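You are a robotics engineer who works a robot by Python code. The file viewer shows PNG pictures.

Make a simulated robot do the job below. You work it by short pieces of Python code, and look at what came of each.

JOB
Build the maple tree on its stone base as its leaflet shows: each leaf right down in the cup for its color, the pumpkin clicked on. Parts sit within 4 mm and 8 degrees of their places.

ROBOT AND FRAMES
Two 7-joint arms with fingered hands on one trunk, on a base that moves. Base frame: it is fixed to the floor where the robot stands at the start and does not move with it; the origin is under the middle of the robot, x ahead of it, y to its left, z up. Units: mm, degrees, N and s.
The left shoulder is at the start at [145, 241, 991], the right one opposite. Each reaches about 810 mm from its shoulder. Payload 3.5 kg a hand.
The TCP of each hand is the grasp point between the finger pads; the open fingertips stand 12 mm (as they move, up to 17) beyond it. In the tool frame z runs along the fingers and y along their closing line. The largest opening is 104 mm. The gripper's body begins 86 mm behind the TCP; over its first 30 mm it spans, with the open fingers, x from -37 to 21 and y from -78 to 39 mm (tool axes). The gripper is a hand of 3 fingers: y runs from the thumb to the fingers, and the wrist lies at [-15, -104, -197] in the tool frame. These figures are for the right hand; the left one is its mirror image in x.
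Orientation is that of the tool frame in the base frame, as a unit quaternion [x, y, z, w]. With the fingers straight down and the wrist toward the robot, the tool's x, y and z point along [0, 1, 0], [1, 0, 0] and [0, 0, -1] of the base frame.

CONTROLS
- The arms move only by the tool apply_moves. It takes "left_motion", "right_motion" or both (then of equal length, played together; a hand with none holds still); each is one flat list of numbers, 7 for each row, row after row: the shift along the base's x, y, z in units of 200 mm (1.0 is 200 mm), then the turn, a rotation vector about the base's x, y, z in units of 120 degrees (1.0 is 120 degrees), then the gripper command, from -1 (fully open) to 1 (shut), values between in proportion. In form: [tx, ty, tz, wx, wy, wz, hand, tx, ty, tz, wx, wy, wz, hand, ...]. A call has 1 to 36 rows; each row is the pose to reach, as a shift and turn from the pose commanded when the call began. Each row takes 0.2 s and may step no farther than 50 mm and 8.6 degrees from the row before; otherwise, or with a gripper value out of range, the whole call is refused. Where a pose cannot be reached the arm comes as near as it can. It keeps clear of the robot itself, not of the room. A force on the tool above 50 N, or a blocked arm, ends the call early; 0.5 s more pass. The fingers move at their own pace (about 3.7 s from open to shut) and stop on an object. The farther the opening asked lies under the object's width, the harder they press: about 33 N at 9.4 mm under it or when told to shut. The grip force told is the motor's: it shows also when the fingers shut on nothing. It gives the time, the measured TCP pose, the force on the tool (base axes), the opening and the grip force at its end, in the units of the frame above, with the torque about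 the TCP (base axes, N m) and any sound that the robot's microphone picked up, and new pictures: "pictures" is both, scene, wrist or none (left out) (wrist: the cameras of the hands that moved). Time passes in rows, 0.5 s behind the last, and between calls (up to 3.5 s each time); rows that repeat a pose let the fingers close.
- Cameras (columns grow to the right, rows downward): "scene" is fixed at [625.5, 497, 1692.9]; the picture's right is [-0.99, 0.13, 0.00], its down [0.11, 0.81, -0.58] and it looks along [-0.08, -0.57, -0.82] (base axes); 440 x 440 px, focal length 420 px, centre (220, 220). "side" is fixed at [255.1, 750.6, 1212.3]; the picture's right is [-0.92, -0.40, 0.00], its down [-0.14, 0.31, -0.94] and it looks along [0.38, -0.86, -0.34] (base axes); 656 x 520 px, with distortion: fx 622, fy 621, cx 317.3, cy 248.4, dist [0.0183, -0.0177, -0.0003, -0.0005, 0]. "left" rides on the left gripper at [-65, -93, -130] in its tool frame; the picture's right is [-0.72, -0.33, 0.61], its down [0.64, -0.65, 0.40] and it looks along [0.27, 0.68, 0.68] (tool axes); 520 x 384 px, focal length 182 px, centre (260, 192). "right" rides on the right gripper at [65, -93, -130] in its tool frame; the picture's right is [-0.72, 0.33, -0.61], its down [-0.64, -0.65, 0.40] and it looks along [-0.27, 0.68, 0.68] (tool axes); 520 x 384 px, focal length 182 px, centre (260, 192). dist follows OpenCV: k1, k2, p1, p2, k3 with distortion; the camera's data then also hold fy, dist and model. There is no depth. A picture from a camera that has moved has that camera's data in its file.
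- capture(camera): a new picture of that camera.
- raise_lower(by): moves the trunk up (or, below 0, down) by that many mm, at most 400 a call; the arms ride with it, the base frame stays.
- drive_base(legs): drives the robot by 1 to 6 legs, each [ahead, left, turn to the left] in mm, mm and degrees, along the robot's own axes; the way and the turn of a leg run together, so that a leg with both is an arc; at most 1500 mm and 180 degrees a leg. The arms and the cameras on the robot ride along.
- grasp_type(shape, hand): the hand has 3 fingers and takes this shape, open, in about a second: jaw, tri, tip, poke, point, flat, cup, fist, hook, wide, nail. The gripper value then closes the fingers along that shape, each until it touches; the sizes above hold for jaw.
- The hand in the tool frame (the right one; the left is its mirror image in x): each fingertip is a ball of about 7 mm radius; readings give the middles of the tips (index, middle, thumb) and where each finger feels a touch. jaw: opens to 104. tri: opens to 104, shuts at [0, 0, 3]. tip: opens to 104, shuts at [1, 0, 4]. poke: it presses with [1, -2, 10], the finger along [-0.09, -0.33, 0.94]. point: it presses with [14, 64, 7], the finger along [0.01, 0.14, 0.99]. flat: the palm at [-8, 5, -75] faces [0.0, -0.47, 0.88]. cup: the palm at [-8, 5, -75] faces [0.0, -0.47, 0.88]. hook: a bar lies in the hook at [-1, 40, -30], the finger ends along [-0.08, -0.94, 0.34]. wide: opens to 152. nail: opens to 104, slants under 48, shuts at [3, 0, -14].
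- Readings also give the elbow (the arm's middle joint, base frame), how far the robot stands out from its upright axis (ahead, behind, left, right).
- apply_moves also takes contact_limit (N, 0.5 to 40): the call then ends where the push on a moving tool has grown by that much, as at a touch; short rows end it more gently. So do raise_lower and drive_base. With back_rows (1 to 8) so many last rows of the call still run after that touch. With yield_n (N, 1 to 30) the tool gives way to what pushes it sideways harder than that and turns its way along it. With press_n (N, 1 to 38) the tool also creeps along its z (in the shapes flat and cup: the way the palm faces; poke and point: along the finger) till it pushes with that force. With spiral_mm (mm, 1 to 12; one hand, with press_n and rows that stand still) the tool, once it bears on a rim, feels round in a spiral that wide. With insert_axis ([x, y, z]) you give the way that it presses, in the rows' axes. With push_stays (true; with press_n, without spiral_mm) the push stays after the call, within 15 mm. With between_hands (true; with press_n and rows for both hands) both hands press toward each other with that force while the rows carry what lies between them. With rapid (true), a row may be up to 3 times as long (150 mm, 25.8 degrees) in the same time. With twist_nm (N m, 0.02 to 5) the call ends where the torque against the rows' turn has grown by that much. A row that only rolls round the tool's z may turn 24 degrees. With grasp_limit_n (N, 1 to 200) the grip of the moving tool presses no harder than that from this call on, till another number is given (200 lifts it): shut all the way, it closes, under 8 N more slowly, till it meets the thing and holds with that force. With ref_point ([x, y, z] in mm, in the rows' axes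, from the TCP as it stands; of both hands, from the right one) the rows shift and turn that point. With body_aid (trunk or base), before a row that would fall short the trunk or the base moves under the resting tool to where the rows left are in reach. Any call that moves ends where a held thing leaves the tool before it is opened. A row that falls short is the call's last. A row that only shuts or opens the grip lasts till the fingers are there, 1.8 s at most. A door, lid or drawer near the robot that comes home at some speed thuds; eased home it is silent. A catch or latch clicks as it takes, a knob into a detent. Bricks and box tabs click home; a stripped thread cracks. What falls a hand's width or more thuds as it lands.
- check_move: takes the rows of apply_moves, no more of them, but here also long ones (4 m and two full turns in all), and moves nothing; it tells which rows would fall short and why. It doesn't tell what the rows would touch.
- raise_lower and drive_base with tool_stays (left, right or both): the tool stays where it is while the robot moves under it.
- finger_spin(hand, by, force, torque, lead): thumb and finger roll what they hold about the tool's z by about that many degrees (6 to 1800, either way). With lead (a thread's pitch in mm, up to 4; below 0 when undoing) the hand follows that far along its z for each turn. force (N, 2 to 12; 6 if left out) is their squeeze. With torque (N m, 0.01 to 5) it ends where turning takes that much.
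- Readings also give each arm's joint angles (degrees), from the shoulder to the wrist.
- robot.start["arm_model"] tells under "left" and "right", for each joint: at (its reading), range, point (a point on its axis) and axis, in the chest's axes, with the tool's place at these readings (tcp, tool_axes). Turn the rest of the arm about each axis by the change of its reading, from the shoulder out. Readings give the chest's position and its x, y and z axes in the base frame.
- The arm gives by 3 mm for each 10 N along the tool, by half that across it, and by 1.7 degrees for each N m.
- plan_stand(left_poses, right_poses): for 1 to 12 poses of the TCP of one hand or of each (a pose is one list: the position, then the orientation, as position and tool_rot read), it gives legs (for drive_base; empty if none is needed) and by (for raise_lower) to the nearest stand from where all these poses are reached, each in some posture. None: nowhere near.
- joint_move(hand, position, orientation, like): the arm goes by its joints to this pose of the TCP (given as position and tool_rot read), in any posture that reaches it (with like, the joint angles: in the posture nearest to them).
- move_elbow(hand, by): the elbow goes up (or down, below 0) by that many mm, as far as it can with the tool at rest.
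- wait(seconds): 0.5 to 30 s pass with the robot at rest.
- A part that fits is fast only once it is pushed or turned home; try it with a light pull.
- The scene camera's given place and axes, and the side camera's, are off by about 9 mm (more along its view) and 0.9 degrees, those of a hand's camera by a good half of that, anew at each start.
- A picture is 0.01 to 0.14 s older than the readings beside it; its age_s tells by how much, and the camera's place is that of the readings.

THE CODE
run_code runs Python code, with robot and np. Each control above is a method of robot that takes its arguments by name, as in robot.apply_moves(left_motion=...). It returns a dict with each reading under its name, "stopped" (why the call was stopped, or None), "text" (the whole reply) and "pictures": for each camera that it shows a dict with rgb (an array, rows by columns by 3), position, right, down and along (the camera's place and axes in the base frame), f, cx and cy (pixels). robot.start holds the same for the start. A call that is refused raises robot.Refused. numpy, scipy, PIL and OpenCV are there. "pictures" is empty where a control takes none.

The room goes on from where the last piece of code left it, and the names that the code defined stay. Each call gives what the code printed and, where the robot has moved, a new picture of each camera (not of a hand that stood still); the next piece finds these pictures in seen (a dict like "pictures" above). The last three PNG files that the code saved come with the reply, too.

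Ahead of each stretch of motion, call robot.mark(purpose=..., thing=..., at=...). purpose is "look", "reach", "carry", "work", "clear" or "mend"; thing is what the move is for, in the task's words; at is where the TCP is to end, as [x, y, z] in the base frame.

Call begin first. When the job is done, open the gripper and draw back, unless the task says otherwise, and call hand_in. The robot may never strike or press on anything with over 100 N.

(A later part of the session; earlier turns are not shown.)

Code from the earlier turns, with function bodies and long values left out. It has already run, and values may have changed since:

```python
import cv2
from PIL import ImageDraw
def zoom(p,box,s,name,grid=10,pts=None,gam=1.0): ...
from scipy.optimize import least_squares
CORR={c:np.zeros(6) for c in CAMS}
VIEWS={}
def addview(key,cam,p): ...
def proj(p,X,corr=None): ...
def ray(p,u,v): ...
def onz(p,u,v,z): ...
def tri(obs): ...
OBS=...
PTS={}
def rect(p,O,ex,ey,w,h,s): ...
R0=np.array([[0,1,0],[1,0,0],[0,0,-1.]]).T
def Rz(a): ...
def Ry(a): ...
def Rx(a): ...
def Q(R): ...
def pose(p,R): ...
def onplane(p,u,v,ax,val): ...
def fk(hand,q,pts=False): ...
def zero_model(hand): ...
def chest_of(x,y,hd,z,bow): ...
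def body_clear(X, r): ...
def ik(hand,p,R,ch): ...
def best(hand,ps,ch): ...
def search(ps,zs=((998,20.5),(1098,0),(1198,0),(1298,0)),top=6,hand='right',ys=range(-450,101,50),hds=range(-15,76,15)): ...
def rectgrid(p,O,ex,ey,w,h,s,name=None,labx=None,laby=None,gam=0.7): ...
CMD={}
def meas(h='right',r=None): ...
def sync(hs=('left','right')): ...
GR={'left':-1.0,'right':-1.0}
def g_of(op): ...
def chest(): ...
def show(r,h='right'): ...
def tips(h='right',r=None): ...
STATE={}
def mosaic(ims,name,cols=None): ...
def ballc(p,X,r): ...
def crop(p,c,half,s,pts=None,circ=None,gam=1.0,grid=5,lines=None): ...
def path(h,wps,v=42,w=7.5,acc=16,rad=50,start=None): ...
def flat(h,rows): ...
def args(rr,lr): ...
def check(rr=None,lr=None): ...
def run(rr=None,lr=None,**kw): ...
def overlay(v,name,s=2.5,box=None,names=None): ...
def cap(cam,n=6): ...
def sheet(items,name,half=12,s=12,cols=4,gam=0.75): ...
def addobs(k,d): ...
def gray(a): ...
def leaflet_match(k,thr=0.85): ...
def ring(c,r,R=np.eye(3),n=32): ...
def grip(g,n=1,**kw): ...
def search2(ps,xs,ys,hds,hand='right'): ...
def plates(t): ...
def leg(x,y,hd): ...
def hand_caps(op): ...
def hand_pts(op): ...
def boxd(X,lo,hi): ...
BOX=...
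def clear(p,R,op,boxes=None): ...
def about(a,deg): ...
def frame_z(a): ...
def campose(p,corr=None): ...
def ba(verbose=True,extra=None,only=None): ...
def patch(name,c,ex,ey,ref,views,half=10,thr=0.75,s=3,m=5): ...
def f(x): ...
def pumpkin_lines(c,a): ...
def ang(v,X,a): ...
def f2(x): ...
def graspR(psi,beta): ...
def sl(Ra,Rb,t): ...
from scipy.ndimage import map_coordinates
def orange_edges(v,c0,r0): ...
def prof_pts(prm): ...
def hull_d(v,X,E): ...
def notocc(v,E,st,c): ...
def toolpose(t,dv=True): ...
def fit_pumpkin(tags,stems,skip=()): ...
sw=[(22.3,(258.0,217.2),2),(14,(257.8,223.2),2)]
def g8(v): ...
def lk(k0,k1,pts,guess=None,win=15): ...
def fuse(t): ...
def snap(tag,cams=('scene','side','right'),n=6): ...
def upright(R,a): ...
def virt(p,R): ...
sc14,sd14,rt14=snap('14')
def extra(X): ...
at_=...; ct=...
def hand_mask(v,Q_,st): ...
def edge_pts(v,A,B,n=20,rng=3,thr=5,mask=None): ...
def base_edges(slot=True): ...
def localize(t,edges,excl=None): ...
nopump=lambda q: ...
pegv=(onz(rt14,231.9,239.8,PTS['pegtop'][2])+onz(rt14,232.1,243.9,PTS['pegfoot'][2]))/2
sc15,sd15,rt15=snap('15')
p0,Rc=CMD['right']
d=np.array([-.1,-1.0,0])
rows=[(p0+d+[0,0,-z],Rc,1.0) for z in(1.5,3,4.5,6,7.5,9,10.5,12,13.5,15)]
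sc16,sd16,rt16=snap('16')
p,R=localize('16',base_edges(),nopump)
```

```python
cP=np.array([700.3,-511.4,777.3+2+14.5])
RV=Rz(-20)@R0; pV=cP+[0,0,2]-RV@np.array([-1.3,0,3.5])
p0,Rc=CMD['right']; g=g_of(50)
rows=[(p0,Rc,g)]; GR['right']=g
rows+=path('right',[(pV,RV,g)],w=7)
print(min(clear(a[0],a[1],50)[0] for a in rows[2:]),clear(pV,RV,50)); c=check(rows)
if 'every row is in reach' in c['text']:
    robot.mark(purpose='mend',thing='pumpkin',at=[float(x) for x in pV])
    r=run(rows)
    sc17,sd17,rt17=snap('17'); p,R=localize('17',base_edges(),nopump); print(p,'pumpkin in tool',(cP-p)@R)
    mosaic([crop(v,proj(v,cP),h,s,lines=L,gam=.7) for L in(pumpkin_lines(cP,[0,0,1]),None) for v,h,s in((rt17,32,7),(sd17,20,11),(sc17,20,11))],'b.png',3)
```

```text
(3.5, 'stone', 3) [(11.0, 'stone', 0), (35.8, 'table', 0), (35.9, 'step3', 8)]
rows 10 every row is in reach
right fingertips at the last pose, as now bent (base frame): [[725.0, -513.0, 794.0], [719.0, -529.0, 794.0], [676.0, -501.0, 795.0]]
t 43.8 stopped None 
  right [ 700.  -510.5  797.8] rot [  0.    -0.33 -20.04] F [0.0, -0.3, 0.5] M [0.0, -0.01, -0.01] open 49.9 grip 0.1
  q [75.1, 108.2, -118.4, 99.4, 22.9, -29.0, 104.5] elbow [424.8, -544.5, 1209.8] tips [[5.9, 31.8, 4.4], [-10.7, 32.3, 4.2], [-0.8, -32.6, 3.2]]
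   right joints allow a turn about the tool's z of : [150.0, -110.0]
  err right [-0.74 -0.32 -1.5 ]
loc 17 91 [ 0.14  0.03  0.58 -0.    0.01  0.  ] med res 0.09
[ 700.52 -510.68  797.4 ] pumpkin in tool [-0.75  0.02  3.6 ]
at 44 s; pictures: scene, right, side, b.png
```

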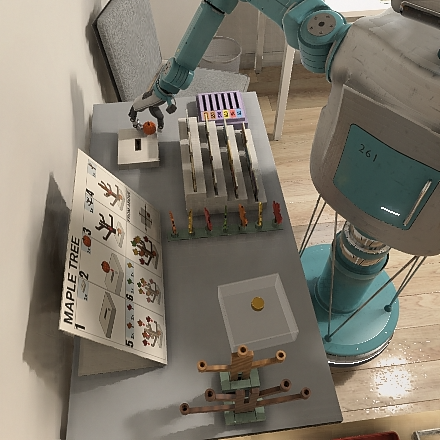

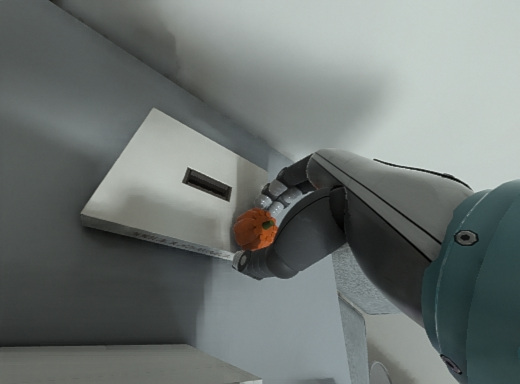

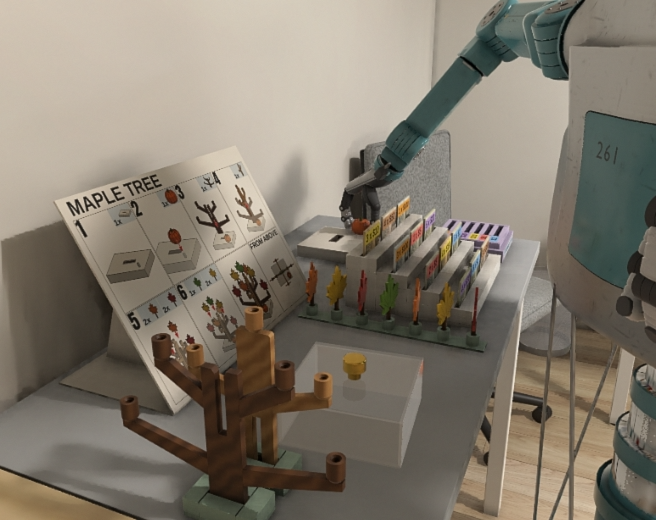

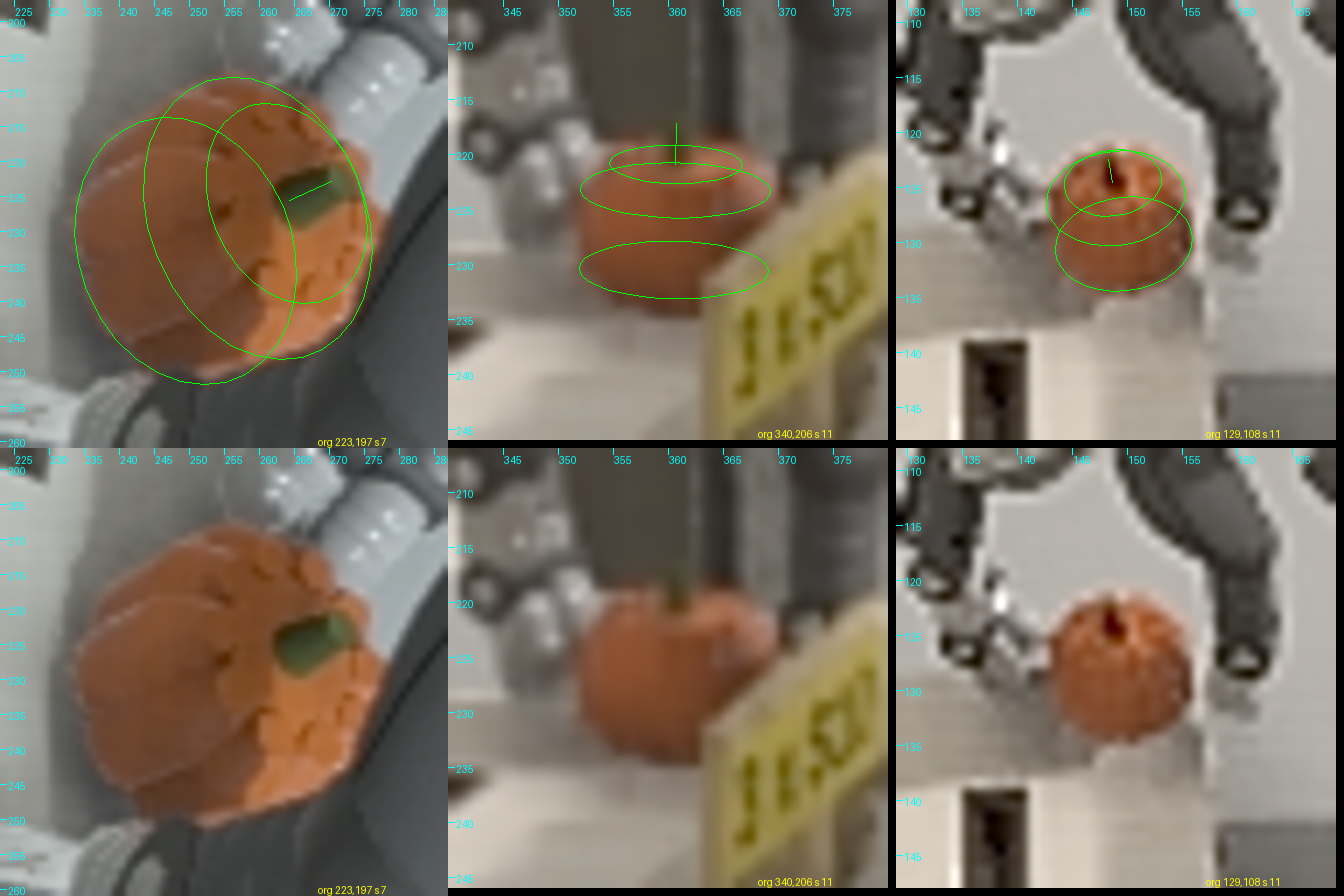

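```python
robot.mark(purpose='work',thing='pumpkin',at=[700.5,-510.3,796])
p0,Rc=CMD['right']; p1=p0+Rc@np.array([.7,0,-1.5])
r=run([(p1,Rc,g_of(44)),(p1,Rc,1.0)],grasp_limit_n=14)
r=run([(p1,Rc,1.0)]*7,press_n=12)
print(r['text'][-400:])
sc18,sd18,rt18=snap('18'); p,R=localize('18',base_edges(),nopump); print(p)
mosaic([crop(v,proj(v,cP),h,s,lines=L,gam=.7) for L in(pumpkin_lines(cP-[0,0,2],[0,0,1]),None) for v,h,s in((rt18,32,7),(sd18,20,11),(sc18,20,11))],'b.png',3)
```

```text
t 45.5 stopped None 
  right [ 700.4 -509.1  799.1] rot [  0.08  -0.24 -20.04] F [0.5, 0.4, 0.1] M [-0.03, -0.03, 0.01] open 33.6 grip 10.3
  q [74.8, 108.5, -117.8, 99.6, 23.5, -29.0, 103.9] elbow [424.8, -543.5, 1210.3] tips [[6.0, 24.5, 3.3], [-11.7, 23.4, 3.8], [0.1, -25.8, 3.2]]
   right_touch : [[4.5, 18.4, 4.2], [-8.3, 17.3, 4.4], [-0.3, -19.9, 2.4]]
   right joints allow a turn about the tool's z of : [150.0, -110.0]
  err right [-0.58  0.42 -1.7 ]
t 47.0 stopped None 
  right [ 702.3 -509.6  796.6] rot [  0.16  -0.33 -20.2 ] F [-1.0, -1.0, 11.0] M [0.02, 0.09, 0.01] open 34.1 grip 14.4
  q [75.4, 107.8, -118.9, 98.8, 22.5, -28.7, 105.3] elbow [429.6, -545.4, 1206.8] tips [[7.5, 21.8, 4.2], [-10.2, 22.8, 3.0], [0.1, -25.8, 3.2]]
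   left_mean force : [-0.07, -0.09, 0.17]
   right_mean force : [0.1, -0.37, 9.0]
   right_touch : [[4.6, 19.6, 4.5], [-9.0, 17.9, 3.0], [0.2, -20.1, 3.4]]
   right joints allow a turn about the tool's z of : [150.0, -110.0]
   heard : snap
  err right [ 1.32 -0.08 -4.2 ]
9, 98.8, 22.5, -28.7, 105.3]
right_elbow: [429.6, -545.4, 1206.8]
right joints allow a turn about the tool's z of: [150.0, -110.0]
trunk travel left (down, up): [-291.0, 463.0]
robot x, y, heading: [98.7, -117.6, 37.7]
stands out: [486.0, 240.0, 609.0, 739.0]
chest position: [136.1, -90.2, 1196.9]
chest axes: [[0.7829, 0.6075, -0.1342], [-0.6131, 0.79, -0.001], [0.1054, 0.0831, 0.991]]
heard: snap
loc 18 95 [ 0.03  0.29  0.16 -0.01  0.01  0.  ] med res 0.072
[ 701.52 -509.93  795.97]
at 47 s; pictures: scene, right, side, b.png
```

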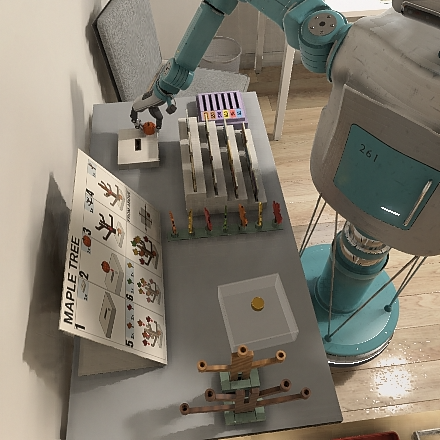

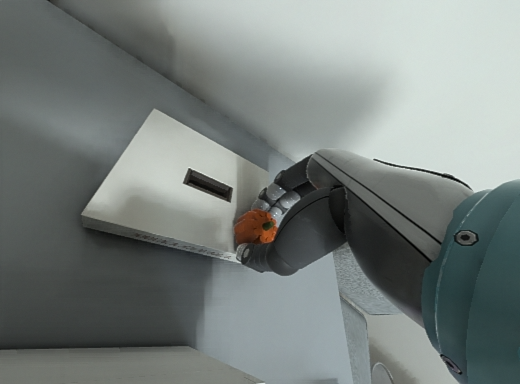

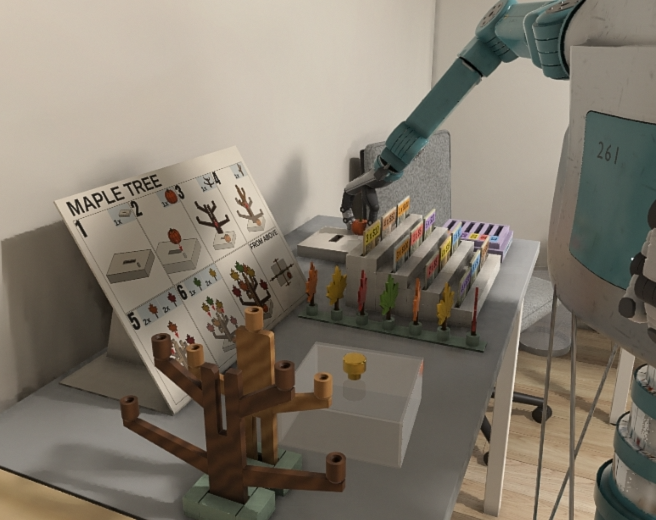

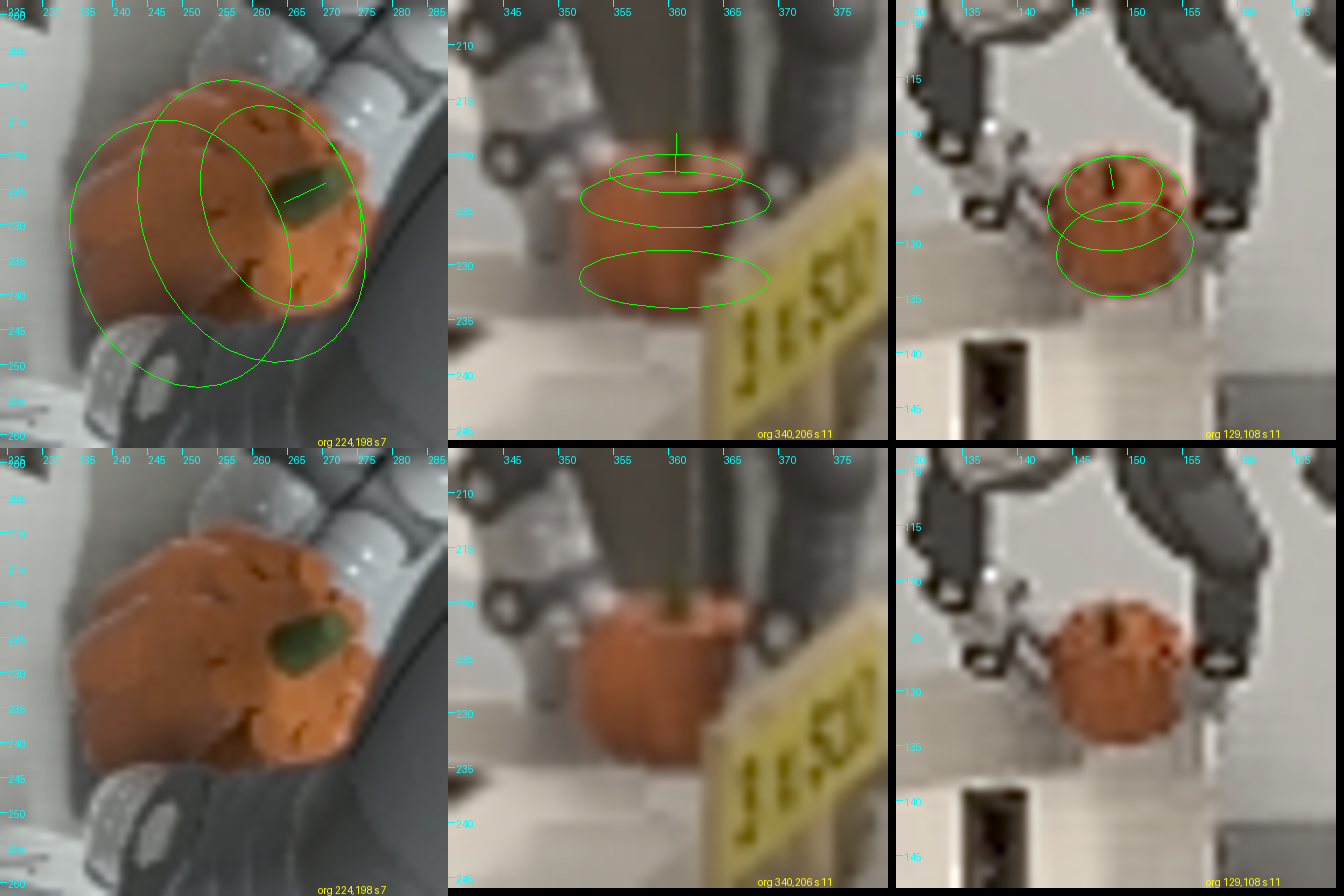

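```python
robot.mark(purpose='work',thing='pumpkin',at=[701.5,-510,797.5])
p0,Rc=CMD['right']
r=run([(p0+[0,0,z],Rc,1.0) for z in(.5,1.0,1.0,1.0,1.0)])
```

```text
t 48.1 stopped None 
  right [ 702.3 -509.7  796.7] rot [  0.16  -0.33 -20.2 ] F [-0.5, -0.2, 9.8] M [0.04, 0.02, 0.01] open 33.7 grip 13.8
  q [75.3, 107.8, -118.8, 98.8, 22.6, -28.7, 105.1] elbow [426.0, -542.7, 1209.4] tips [[7.5, 21.8, 4.2], [-10.2, 22.8, 3.0], [0.1, -25.8, 3.2]]
   left_mean force : [-0.18, 0.24, 0.12]
   right_mean force : [-0.97, -0.3, 10.25]
   right_touch : [[4.3, 18.5, 4.6], [-8.7, 18.1, 2.9], [-0.2, -21.0, 3.1]]
   right joints allow a turn about the tool's z of : [150.0, -110.0]
  err right [ 0.  -0.1 -0.9]
at 48 s; pictures: scene, side
```

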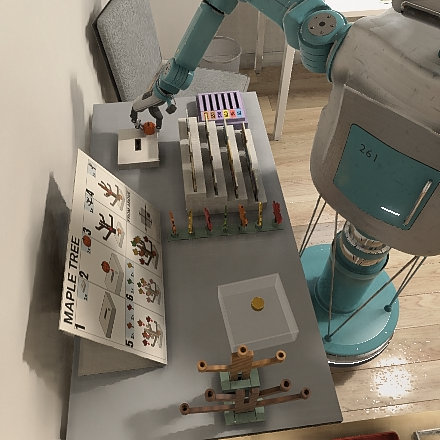

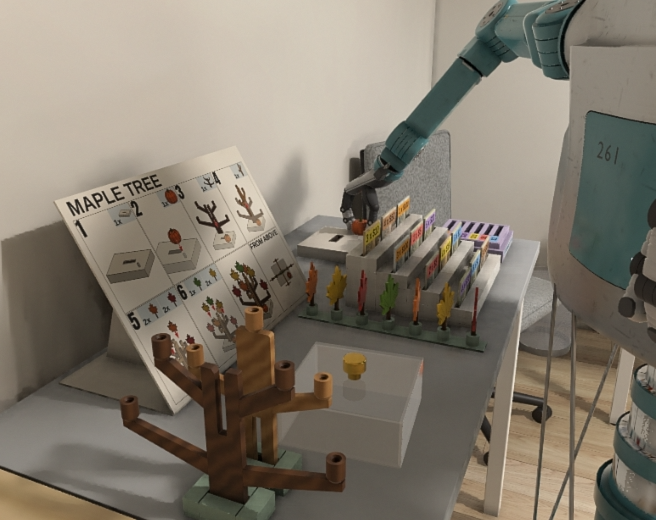

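```python
p0,Rc=CMD['right']
r=run([(p0+[0,0,z],Rc,1.0) for z in(2,3.5,4.3,4.3,4.3,4.3)])
```

```text
t 49.8 stopped None 
  right [ 700.5 -509.4  798.3] rot [  0.    -0.33 -20.11] F [0.8, -0.2, 2.8] M [-0.04, 0.0, 0.03] open 31.4 grip 13.7
  q [75.0, 108.1, -118.3, 99.2, 22.9, -29.0, 104.7] elbow [426.9, -543.7, 1208.6] tips [[6.1, 23.2, 4.0], [-10.9, 23.0, 4.9], [-0.9, -25.4, 2.3]]
   left_mean force : [-0.15, 0.2, -0.04]
   right_mean force : [0.46, -1.17, 2.88]
   right_touch : [[3.2, 18.6, 4.6], [-9.0, 18.3, 5.1], [0.0, -19.9, 3.1]]
   right joints allow a turn about the tool's z of : [150.0, -110.0]
  err right [-1.8  0.2 -3.6]
at 50 s; pictures: scene, side
```

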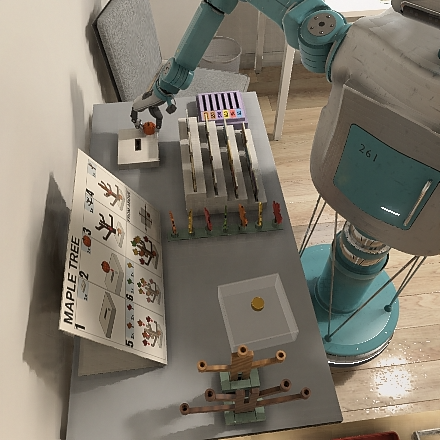

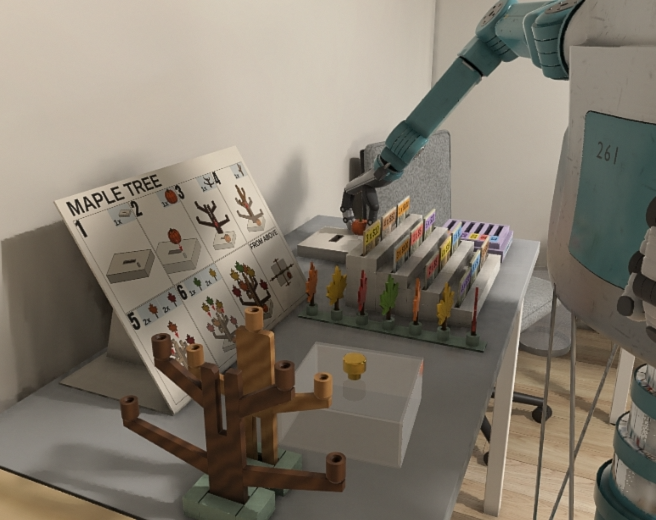

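```python
p0,Rc=CMD['right']
r=run([(p0+[0,0,z],Rc,1.0) for z in(1.5,2.8,2.8,2.8,2.8)])
rt19,=snap('19',('right',)); p,R=localize('19',base_edges(),nopump); print(p)
mosaic([crop(v,proj(v,cP),32,9,lines=pumpkin_lines(cP-[0,0,2],[0,0,1]),gam=.7) for v in(rt17,rt18,rt19)],'b.png',3)
```

```text
t 51.5 stopped None 
  right [ 701.5 -509.9  799.6] rot [  0.    -0.16 -20.04] F [-0.3, -0.1, -2.1] M [-0.03, 0.01, 0.08] open 30.4 grip 13.6
  q [74.6, 108.3, -117.8, 99.5, 23.4, -29.0, 104.1] elbow [427.7, -544.0, 1209.5] tips [[6.1, 23.2, 4.0], [-10.9, 23.0, 4.9], [0.7, -24.5, 2.7]]
   left_mean force : [-0.16, 0.23, 0.3]
   right_mean force : [0.12, 0.21, -0.45]
   right_touch : [[3.6, 19.0, 4.5], [-9.5, 17.3, 4.7], [1.2, -19.2, 3.4]]
   right joints allow a turn about the tool's z of : [150.0, -110.0]
  err right [ 1.  -0.5 -1.5]
loc 19 95 [-0.23  0.49 -0.09 -0.01 -0.    0.  ] med res 0.054
[ 701.1  -509.95  797.98]
at 51 s; pictures: scene, side, b.png
```

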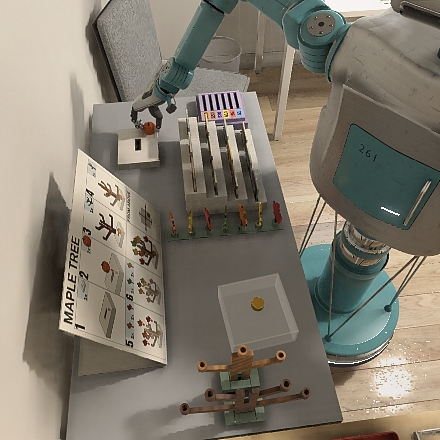

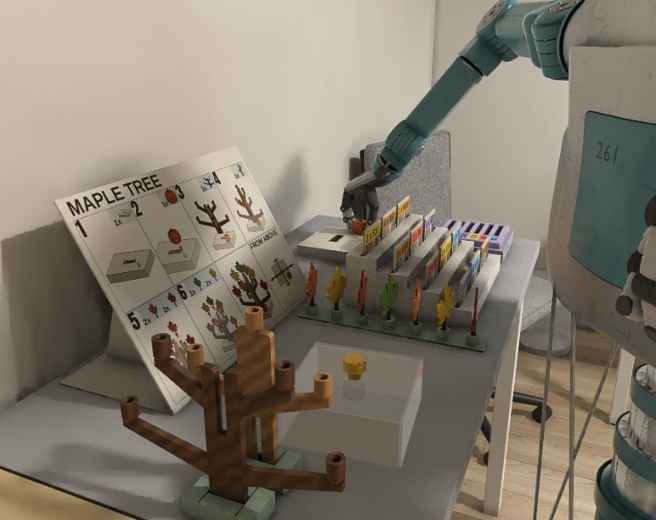

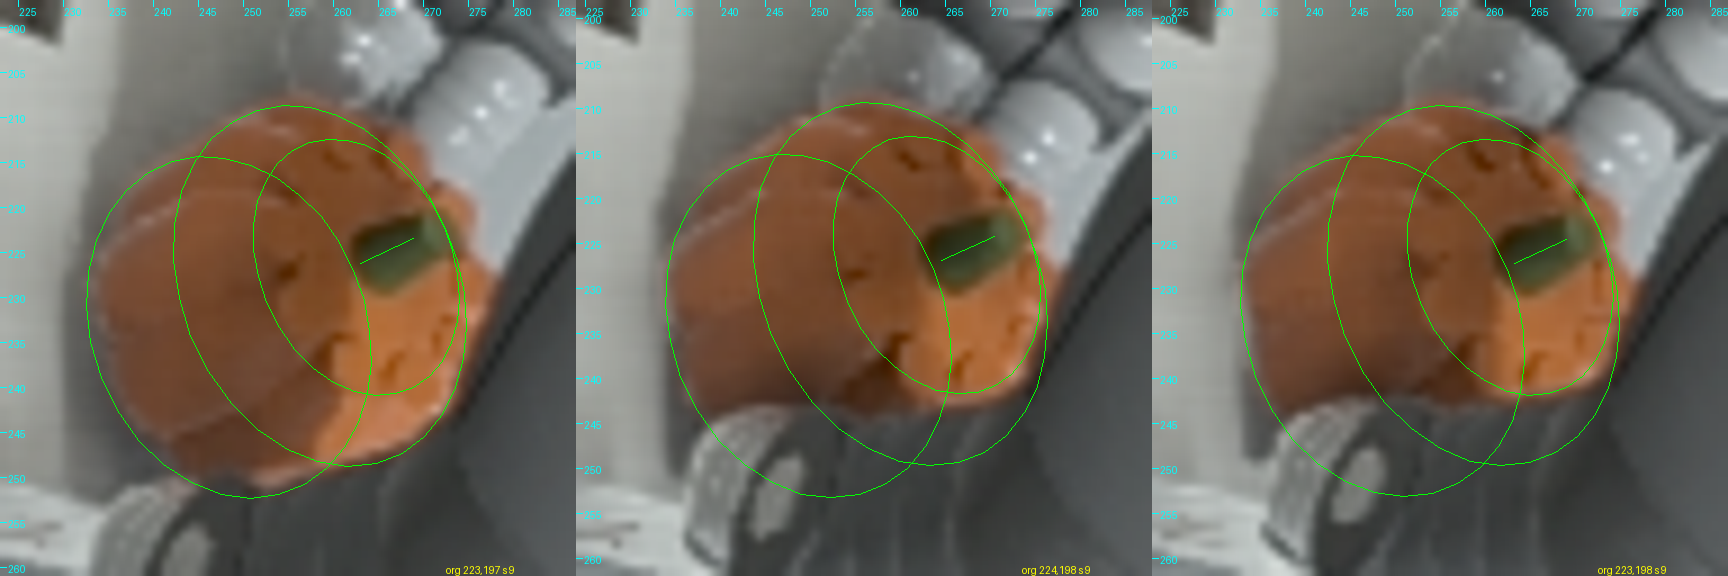

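```python
p0,Rc=CMD['right']
r=run([(p0+[0,0,z],Rc,1.0) for z in(1.3,1.3,1.3,1.3,1.3)])
rt20,=snap('20',('right',)); p,R=localize('20',base_edges(),nopump); print(p)
mosaic([crop(v,proj(v,cP),32,9,lines=pumpkin_lines(cP-[0,0,2],[0,0,1]),gam=.7) for v in(rt18,rt20)],'b.png',3)
```

```text
t 52.5 stopped None 
  right [ 701.2 -509.9  799.1] rot [  0.08  -0.24 -19.95] F [-0.4, 0.0, -3.6] M [0.04, 0.03, 0.07] open 30.5 grip 14.2
  q [74.5, 108.4, -117.5, 99.5, 23.6, -28.9, 103.8] elbow [427.7, -544.0, 1209.5] tips [[5.7, 22.7, 4.2], [-11.7, 23.0, 4.1], [0.7, -26.2, 3.2]]
   left_mean force : [-0.2, -0.24, 0.0]
   right_mean force : [-0.47, 0.08, -4.12]
   right_touch : [[3.4, 19.3, 4.2], [-8.8, 17.8, 3.8], [0.5, -19.7, 3.2]]
   right joints allow a turn about the tool's z of : [150.0, -110.0]
  err right [ 0.7 -0.5 -3.3]
loc 20 95 [-0.03  0.07 -0.04  0.    0.01  0.01] med res 0.132
[ 701.15 -510.09  798.96]
at 53 s; pictures: scene, side, b.png
```

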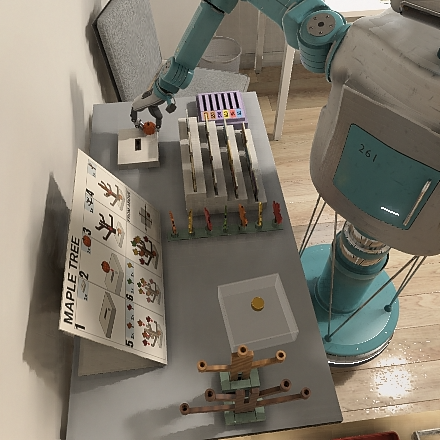

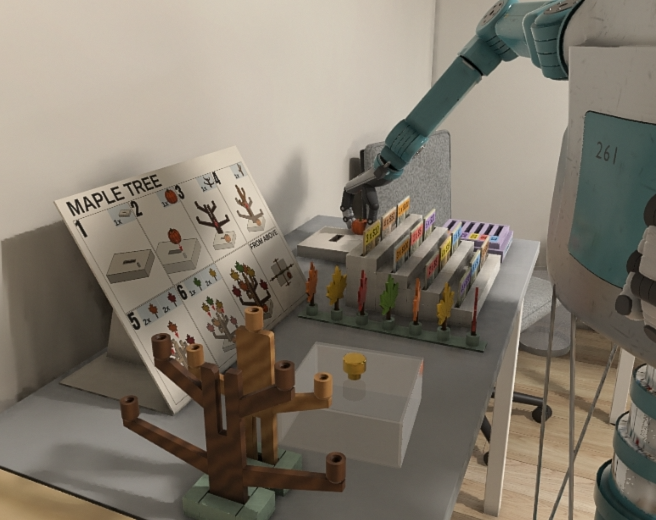

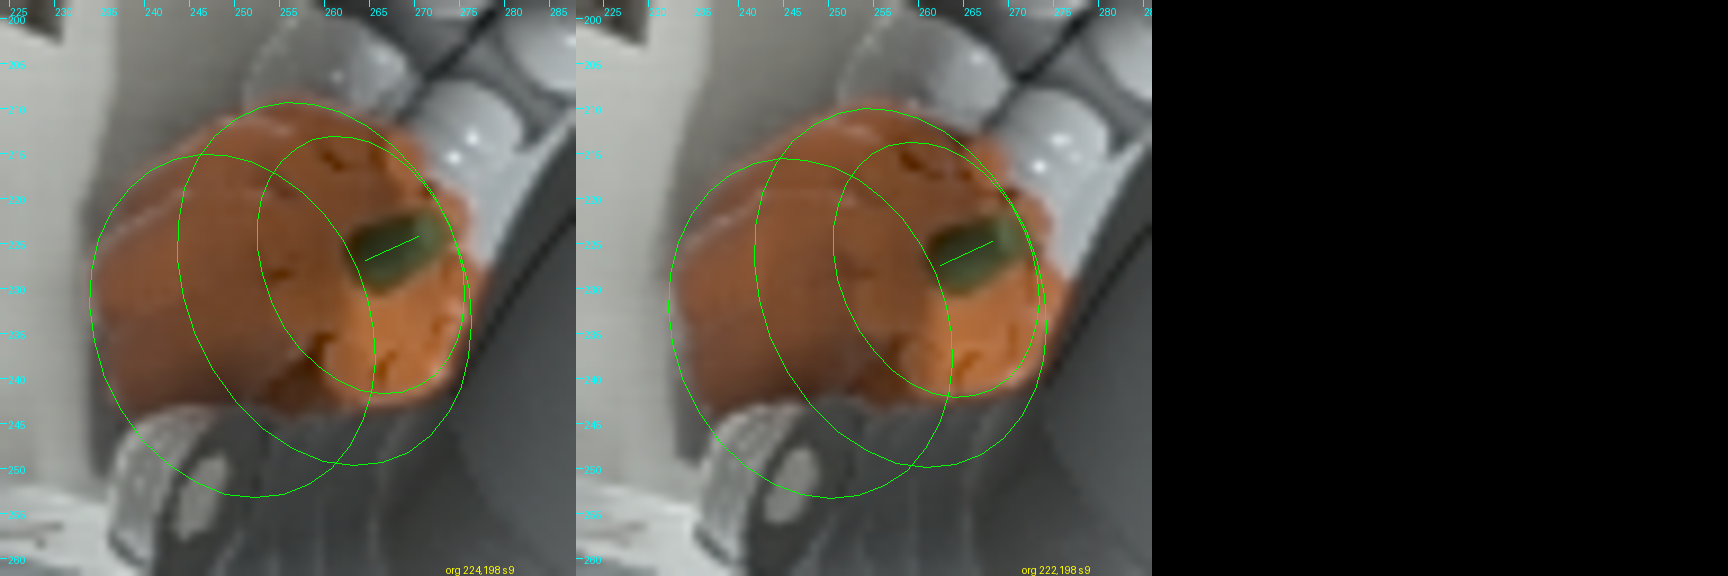

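```python
for n in ['Ltop','L-','L+','Du+','Du-','Dl+','Dl-']: print(n,PTS[n])
for t in(0,15,25): print(t,[round(best('right',p_,chest())[0]) for p_ in plates(t)])
for p_ in plates(0): print(p_[:3],best('right',p_,chest())[1:])
p0,Rc=CMD['right']; gsave=GR['right']; GR['right']=g_of(50)
cD=(PTS['Du+']+PTS['Du-'])/2; RD=Rz(89.25)@R0
rr=path('right',[(p0+[0,0,110],Rz(-5)@R0,None),([690,-260,975],Rz(35)@R0,g_of(40)),([610,130,1010],Rz(78)@R0,g_of(32)),([cD[0],cD[1]-8,1000],RD,None),([cD[0],cD[1],955],RD,None)],rad=[70,150,120,35],v=46)
check(rr)
check(path('right',[(p0+[0,0,110],Rz(-5)@R0,None),([690,-260,975],Rz(35)@R0,g_of(40)),([610,130,1010],Rz(78)@R0,g_of(32)),([cD[0],cD[1]-8,1000],RD,None),([cD[0],cD[1],895],RD,None),([cD[0],cD[1],1130],RD,None)],rad=[70,150,120,35,1],v=49,acc=100))
GR['right']=gsave
```

```text
Ltop [543.05 255.76 947.63]
L- [467.66 256.9  889.63]
L+ [617.89 254.53 889.58]
Du+ [610.02 318.48 933.9 ]
Du- [477.94 320.04 933.81]
Dl+ [658.61 317.78 851.75]
Dl- [428.99 320.93 851.67]
0 [21, 16, 39, 39, 37, 38, 17, 27, 39]
15 [21, 16, 39, 39, 36, 36, 29, 36, 39]
25 [21, 16, 39, 39, 35, 35, 33, 33, 39]
[543.0, 319.0, 900.0] (array([ 87.91,  -1.64, -92.57,  46.2 ,  87.57, -44.7 ,  -5.21]), array([ 511.88,  -58.06, 1140.63]))
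[543.0, 319.0, 1130.0] (array([ 123.94,   -7.17, -122.24,   40.67,  142.28,  -53.43,  -15.35]), array([ 478.45,  -53.22, 1310.27]))
[738.0, -459.0, 900.0] (array([-25.03,  44.61,  56.86, 104.12,  47.92, -73.54,  11.97]), array([ 367.12, -507.49, 1018.27]))
[738.0, -459.0, 1080.0] (array([126.9 ,  16.5 ,  88.75, 104.87, -77.39, -73.62, -91.03]), array([ 564.08, -208.32, 1330.65]))
[542.0, 256.0, 905.0] (array([ 87.73,  14.39, -91.94,  72.91,  76.14, -46.33,   9.62]), array([ 562.53, -125.7 , 1140.19]))
[542.0, 256.0, 1080.0] (array([109.7 ,  14.53, -92.65,  73.39,  96.13, -56.96,   8.05]), array([ 561.78, -127.33, 1253.87]))
[738.0, -459.0, 1100.0] (array([ 23.71, 107.64, -27.94,  50.37, 146.94, -96.76, -95.01]), array([ 481.95, -497.72, 1275.62]))
[738.0, -459.0, 930.0] (array([  98.63,   95.75, -106.88,   53.69,  136.69,  -82.86, -102.  ]), array([ 484.53, -510.02, 1184.69]))
[698.0, -504.0, 795.0] (array([  53.34,  106.55, -106.76,   95.1 ,  -15.37,  -11.13,  132.97]), array([ 444.89, -533.36, 1228.82]))
rows 25 right hand would fall short: row 20, 21, 22, 23, 24, 25 (row 20: joint 1, 2 at its end (1 is at the shoulder); short by 41.0 mm and 2.0 degrees; another posture of the arm reaches the last pose; with body_aid the robot looks for a place from which the rows are in reach)
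right fingertips at the last pose, as now bent (base frame): [[539.0, 342.0, 950.0], [556.0, 342.0, 950.0], [543.0, 293.0, 950.0]]
rows 27 right hand would fall short: row 17, 18, 19, 20, 21, 22, 23, 24, 25, 26, 27 (row 17: joint 1, 2 at its end (1 is at the shoulder); short by 17.0 mm and 1.0 degrees; another posture of the arm reaches the last pose; with body_aid the robot looks for a place from which the rows are in reach)
right fingertips at the last pose, as now bent (base frame): [[539.0, 342.0, 1125.0], [556.0, 342.0, 1125.0], [543.0, 293.0, 1125.0]]
at 53 s; pictures: scene, side
```

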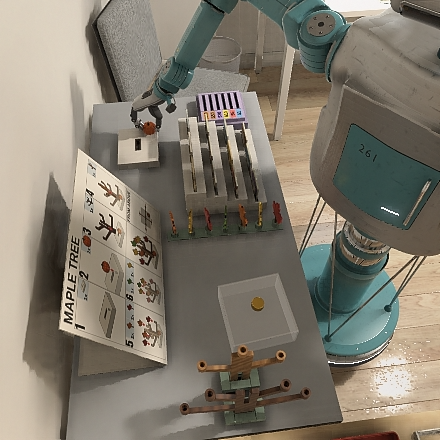

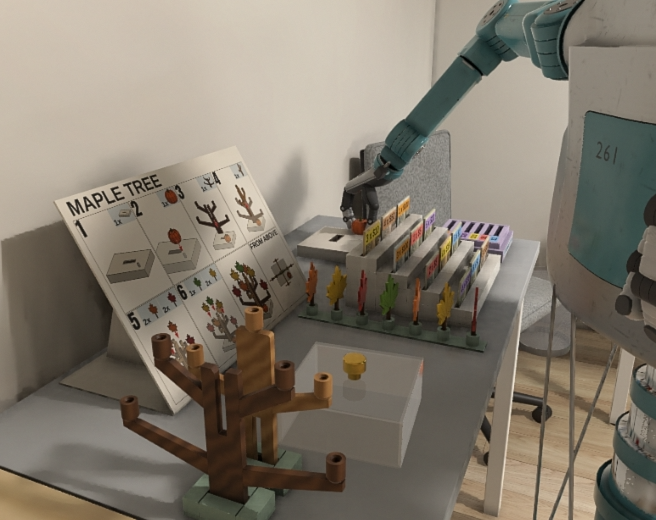

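```python
BOX['lcup']=([534,247,920],[552,265,948]);BOX['ltrunk']=([522,251,752],[564,261,925]);BOX['larm']=([458,246,752],[627,266,890])
for op in(30,24,20,9):
    print(op,[clear([cD[0],cD[1],z],RD,op)[0] for z in(900,905,909)])
GR['right']=g_of(50)
for z1 in(70,110):
  for (x2,y2,z2) in((720,-380,880),(715,-300,900),(740,-400,880),(700,-300,930)):
    for ya in(0,20,45):
        rr=path('right',[(p0+[0,0,z1],Rz(-15)@R0,None),([x2,y2,z2],Rz(ya)@R0,g_of(40)),([690,-120,950],Rz(ya/2+38)@R0,None),([610,130,1000],Rz(82)@R0,g_of(24)),([cD[0],cD[1]-8,1000],RD,None),([cD[0],cD[1],955],RD,None)],rad=[45,100,100,120,35],v=46)
        print(z1,(x2,y2,z2),ya,len(rr),robot.check_move(**args(rr,None))['text'].split('\n')[0][:130])
GR['right']=gsave
```

```text
30 [(2.2, 'lcup', 8), (3.3, 'lcup', 8), (4.3, 'lcup', 8)]
24 [(3.7, 'lcup', 8), (5.1, 'lcup', 8), (6.0, 'lcup', 8)]
20 [(4.7, 'lcup', 8), (6.3, 'lcup', 8), (7.1, 'lcup', 8)]
9 [(7.5, 'lcup', 8), (9.0, 'lcup', 8), (10.3, 'lcup', 8)]
70 (720, -380, 880) 0 24 every row is in reach
70 (720, -380, 880) 20 26 every row is in reach
70 (720, -380, 880) 45 29 right hand would fall short: row 20, 21, 22, 23, 24, 25, 26, 27, 28, 29 (row 20: joint 2, 7 at its end (1 is at the shoulder); sho
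70 (715, -300, 900) 0 25 every row is in reach
70 (715, -300, 900) 20 24 every row is in reach
70 (715, -300, 900) 45 28 right hand would fall short: row 19, 20, 21, 22, 23, 24, 25, 26, 27, 28 (row 19: joint 2, 7 at its end (1 is at the shoulder); sho
70 (740, -400, 880) 0 24 every row is in reach
70 (740, -400, 880) 20 26 every row is in reach
70 (740, -400, 880) 45 30 right hand would fall short: row 21, 22, 23, 24, 25, 26, 27, 28, 29, 30 (row 21: joint 2, 7 at its end (1 is at the shoulder); sho
70 (700, -300, 930) 0 25 every row is in reach
70 (700, -300, 930) 20 24 every row is in reach
70 (700, -300, 930) 45 28 right hand would fall short: row 19, 20, 21, 22, 23, 24, 25, 26, 27, 28 (row 19: joint 2, 7 at its end (1 is at the shoulder); sho
110 (720, -380, 880) 0 25 every row is in reach
110 (720, -380, 880) 20 27 every row is in reach
110 (720, -380, 880) 45 30 right hand would fall short: row 21, 22, 23, 24, 25, 26, 27, 28, 29, 30 (row 21: joint 2, 7 at its end (1 is at the shoulder); sho
110 (715, -300, 900) 0 26 every row is in reach
110 (715, -300, 900) 20 25 every row is in reach
110 (715, -300, 900) 45 28 right hand would fall short: row 19, 20, 21, 22, 23, 24, 25, 26, 27, 28 (row 19: joint 2, 7 at its end (1 is at the shoulder); sho
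110 (740, -400, 880) 0 25 every row is in reach
110 (740, -400, 880) 20 27 every row is in reach
110 (740, -400, 880) 45 30 right hand would fall short: row 21, 22, 23, 24, 25, 26, 27, 28, 29, 30 (row 21: joint 2, 7 at its end (1 is at the shoulder); sho
110 (700, -300, 930) 0 26 every row is in reach
110 (700, -300, 930) 20 25 every row is in reach
110 (700, -300, 930) 45 28 right hand would fall short: row 19, 20, 21, 22, 23, 24, 25, 26, 27, 28 (row 19: joint 2, 7 at its end (1 is at the shoulder); sho
at 53 s; pictures: scene, side
```

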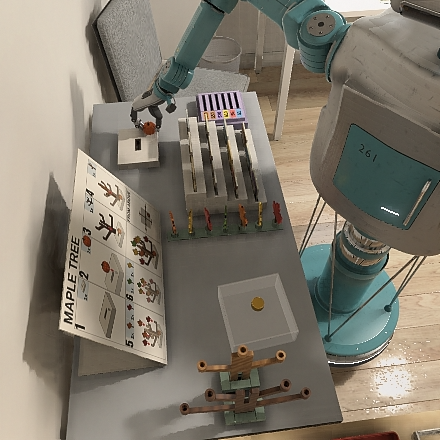

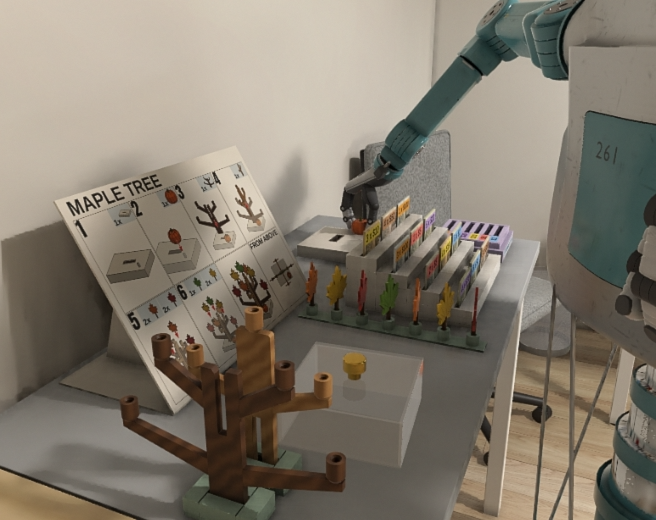

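```python
for i in range(6): BOX['leaflet%d'%i]=([690+25*i,-218,752],[860,206,798+44*i])
BOX['leaves']=([362,-160,752],[650,-90,836]); BOX['pumpkin']=([680,-532,777],[721,-491,816])
p0,Rc=CMD['right']; p1=p0-[0,0,2.5]
robot.mark(purpose='clear',thing='pumpkin',at=[701,-510,890])
r=run([(p1,Rc,g_of(50)),(p1,Rc,g_of(50)),(p1,Rc,g_of(50))])
rr=path('right',[(p1+[0,0,90],Rz(-15)@R0,None),([705,-300,915],Rz(10)@R0,g_of(40)),([690,-120,950],Rz(43)@R0,g_of(30)),([610,130,1000],Rz(82)@R0,g_of(22)),([cD[0],cD[1]-4,1000],RD,None),([cD[0],cD[1],950],RD,None)],rad=[45,100,100,120,30],v=46)
print(sorted(clear(a[0],a[1],(1-a[2])*52)[0] for a in rr[3:])[:3]); c=check(rr)
if 'every row is in reach' in c['text'] and r['right_opening']>44:
    robot.mark(purpose='reach',thing='dark trunk plate',at=[544,319,907])
    r=run(rr)
    sc21,sd21,rt21=snap('21'); overlay(rt21,'a.png')
```

```text
t 54.1 stopped None 
  right [ 700.8 -509.4  799. ] rot [  0.    -0.33 -20.11] F [0.1, -0.5, 0.1] M [0.03, 0.01, 0.02] open 49.9 grip 0.1
  q [74.7, 108.3, -118.0, 99.4, 23.1, -28.9, 104.4] elbow [425.1, -546.3, 1208.1] tips [[5.8, 32.3, 3.6], [-11.1, 33.6, 3.8], [0.3, -32.6, 3.4]]
   left_mean force : [-0.12, 0.04, 0.01]
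   right_mean force : [-0.06, -0.19, -0.37]
   right joints allow a turn about the tool's z of : [150.0, -110.0]
  err right [ 0.3  0.  -0.9]
[(21.9, 'leaflet3', 4), (22.0, 'lcup', 7), (25.9, 'lcup', 7)]
rows 25 every row is in reach
right fingertips at the last pose, as now bent (base frame): [[539.0, 351.0, 945.0], [556.0, 352.0, 945.0], [544.0, 286.0, 945.0]]
t 59.6 stopped None 
  right [543.1 318.9 948.8] rot [ 0.27  0.09 89.43] F [0.3, 1.1, -0.8] M [0.0, -0.03, -0.01] open 21.4 grip 0.0
  q [84.6, -0.9, -72.6, 50.4, 71.1, -57.7, -3.7] elbow [515.2, -63.4, 1134.5] tips [[6.0, 17.0, 4.2], [-11.0, 17.7, 3.9], [-0.2, -19.6, 2.6]]
   right joints allow a turn about the tool's z of : [80.0, -20.0]
  err right [-0.88 -0.36 -1.2 ]
at 60 s; pictures: scene, right, side, a.png
```

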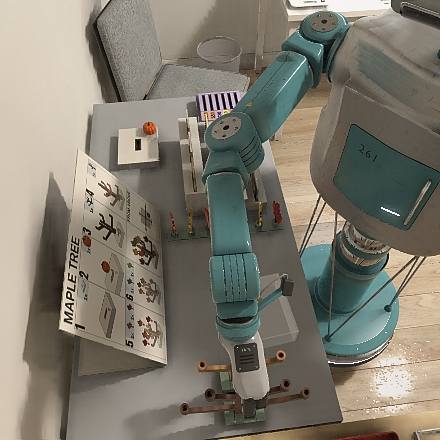

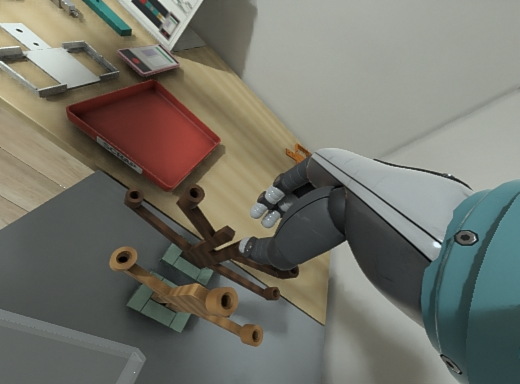

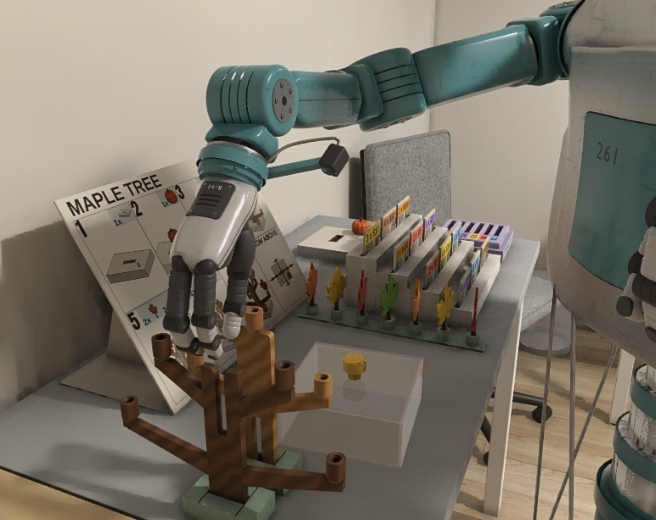

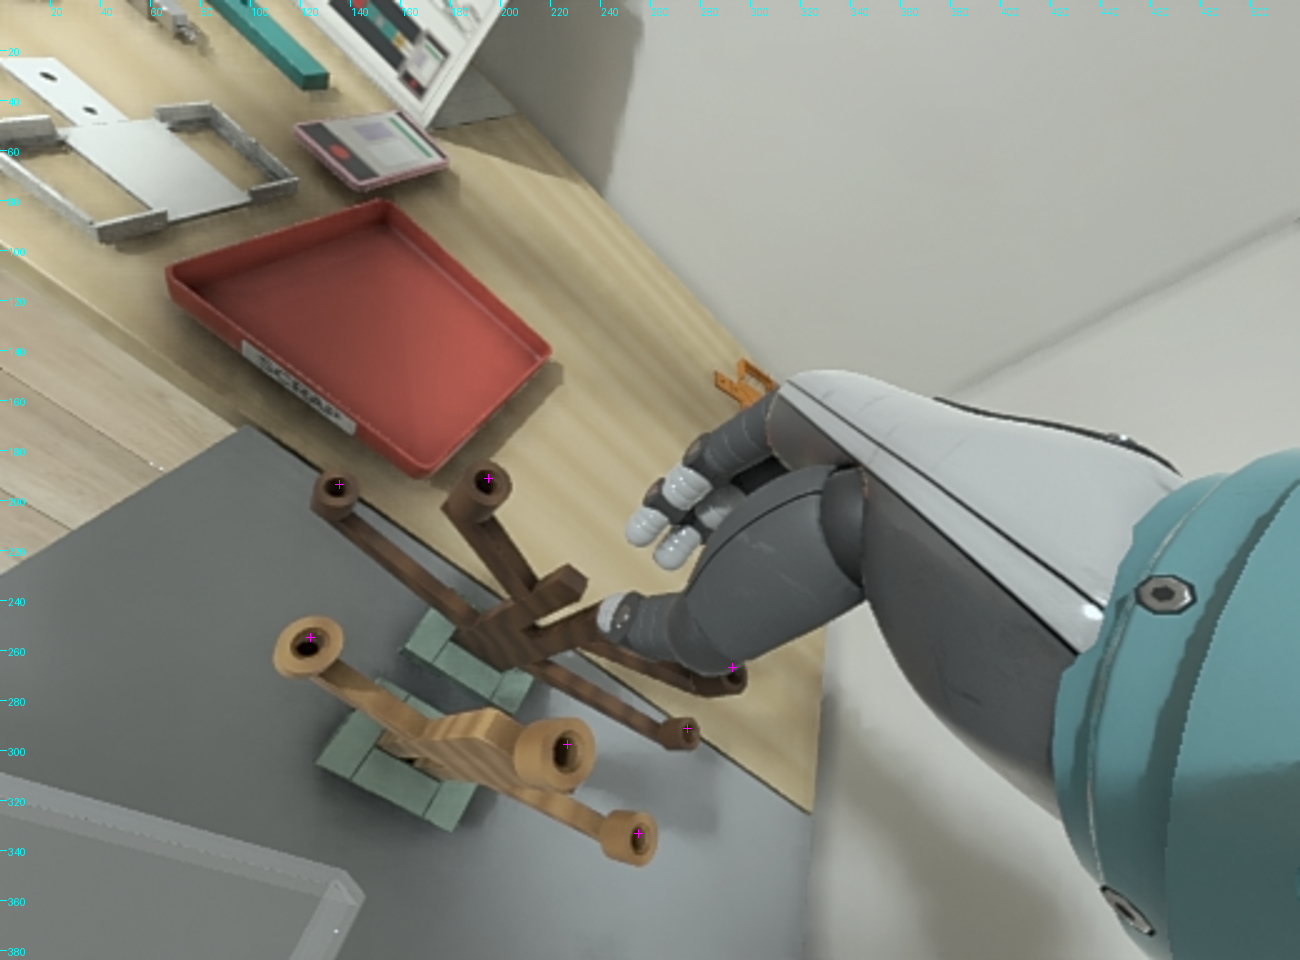

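```python
def cupsheet(items,name,half=18,s=9,cols=4,gam=.6,P=None):
    ims=[]; P=P or PTS
    for k,n in items:
        v=VIEWS[k];X=P[n];q=proj(v,X)
        im=crop(v,q,half,s,pts=[q],gam=gam,lines=[ring(X,8.7)]); ImageDraw.Draw(im).text((30,im.height-24),'%s %s (%.1f,%.1f)'%(k,n,*q),fill=(255,255,0)); ims.append(im)
    mosaic(ims,name,cols)
CUPS=['Ltop','L-','L+','Du+','Du-','Dl+','Dl-']
cupsheet([('right21',n) for n in CUPS],'a.png')
cupsheet([('side21',n) for n in CUPS],'b.png')
T=tips(); print(proj(sd21,T),proj(rt21,T))
mosaic([crop(sd21,proj(sd21,T.mean(0)),32,10,circ=ballc(sd21,T,7),gam=.7),crop(rt21,proj(rt21,T.mean(0)),32,10,circ=ballc(rt21,T,7),gam=.7)],'c.png')
```

```text
[[215.7  349.43]
 [198.99 345.9 ]
 [231.34 329.34]] [[255.55 212.89]
 [267.76 222.06]
 [247.61 246.48]]
at 60 s; pictures: a.png, b.png, c.png
```

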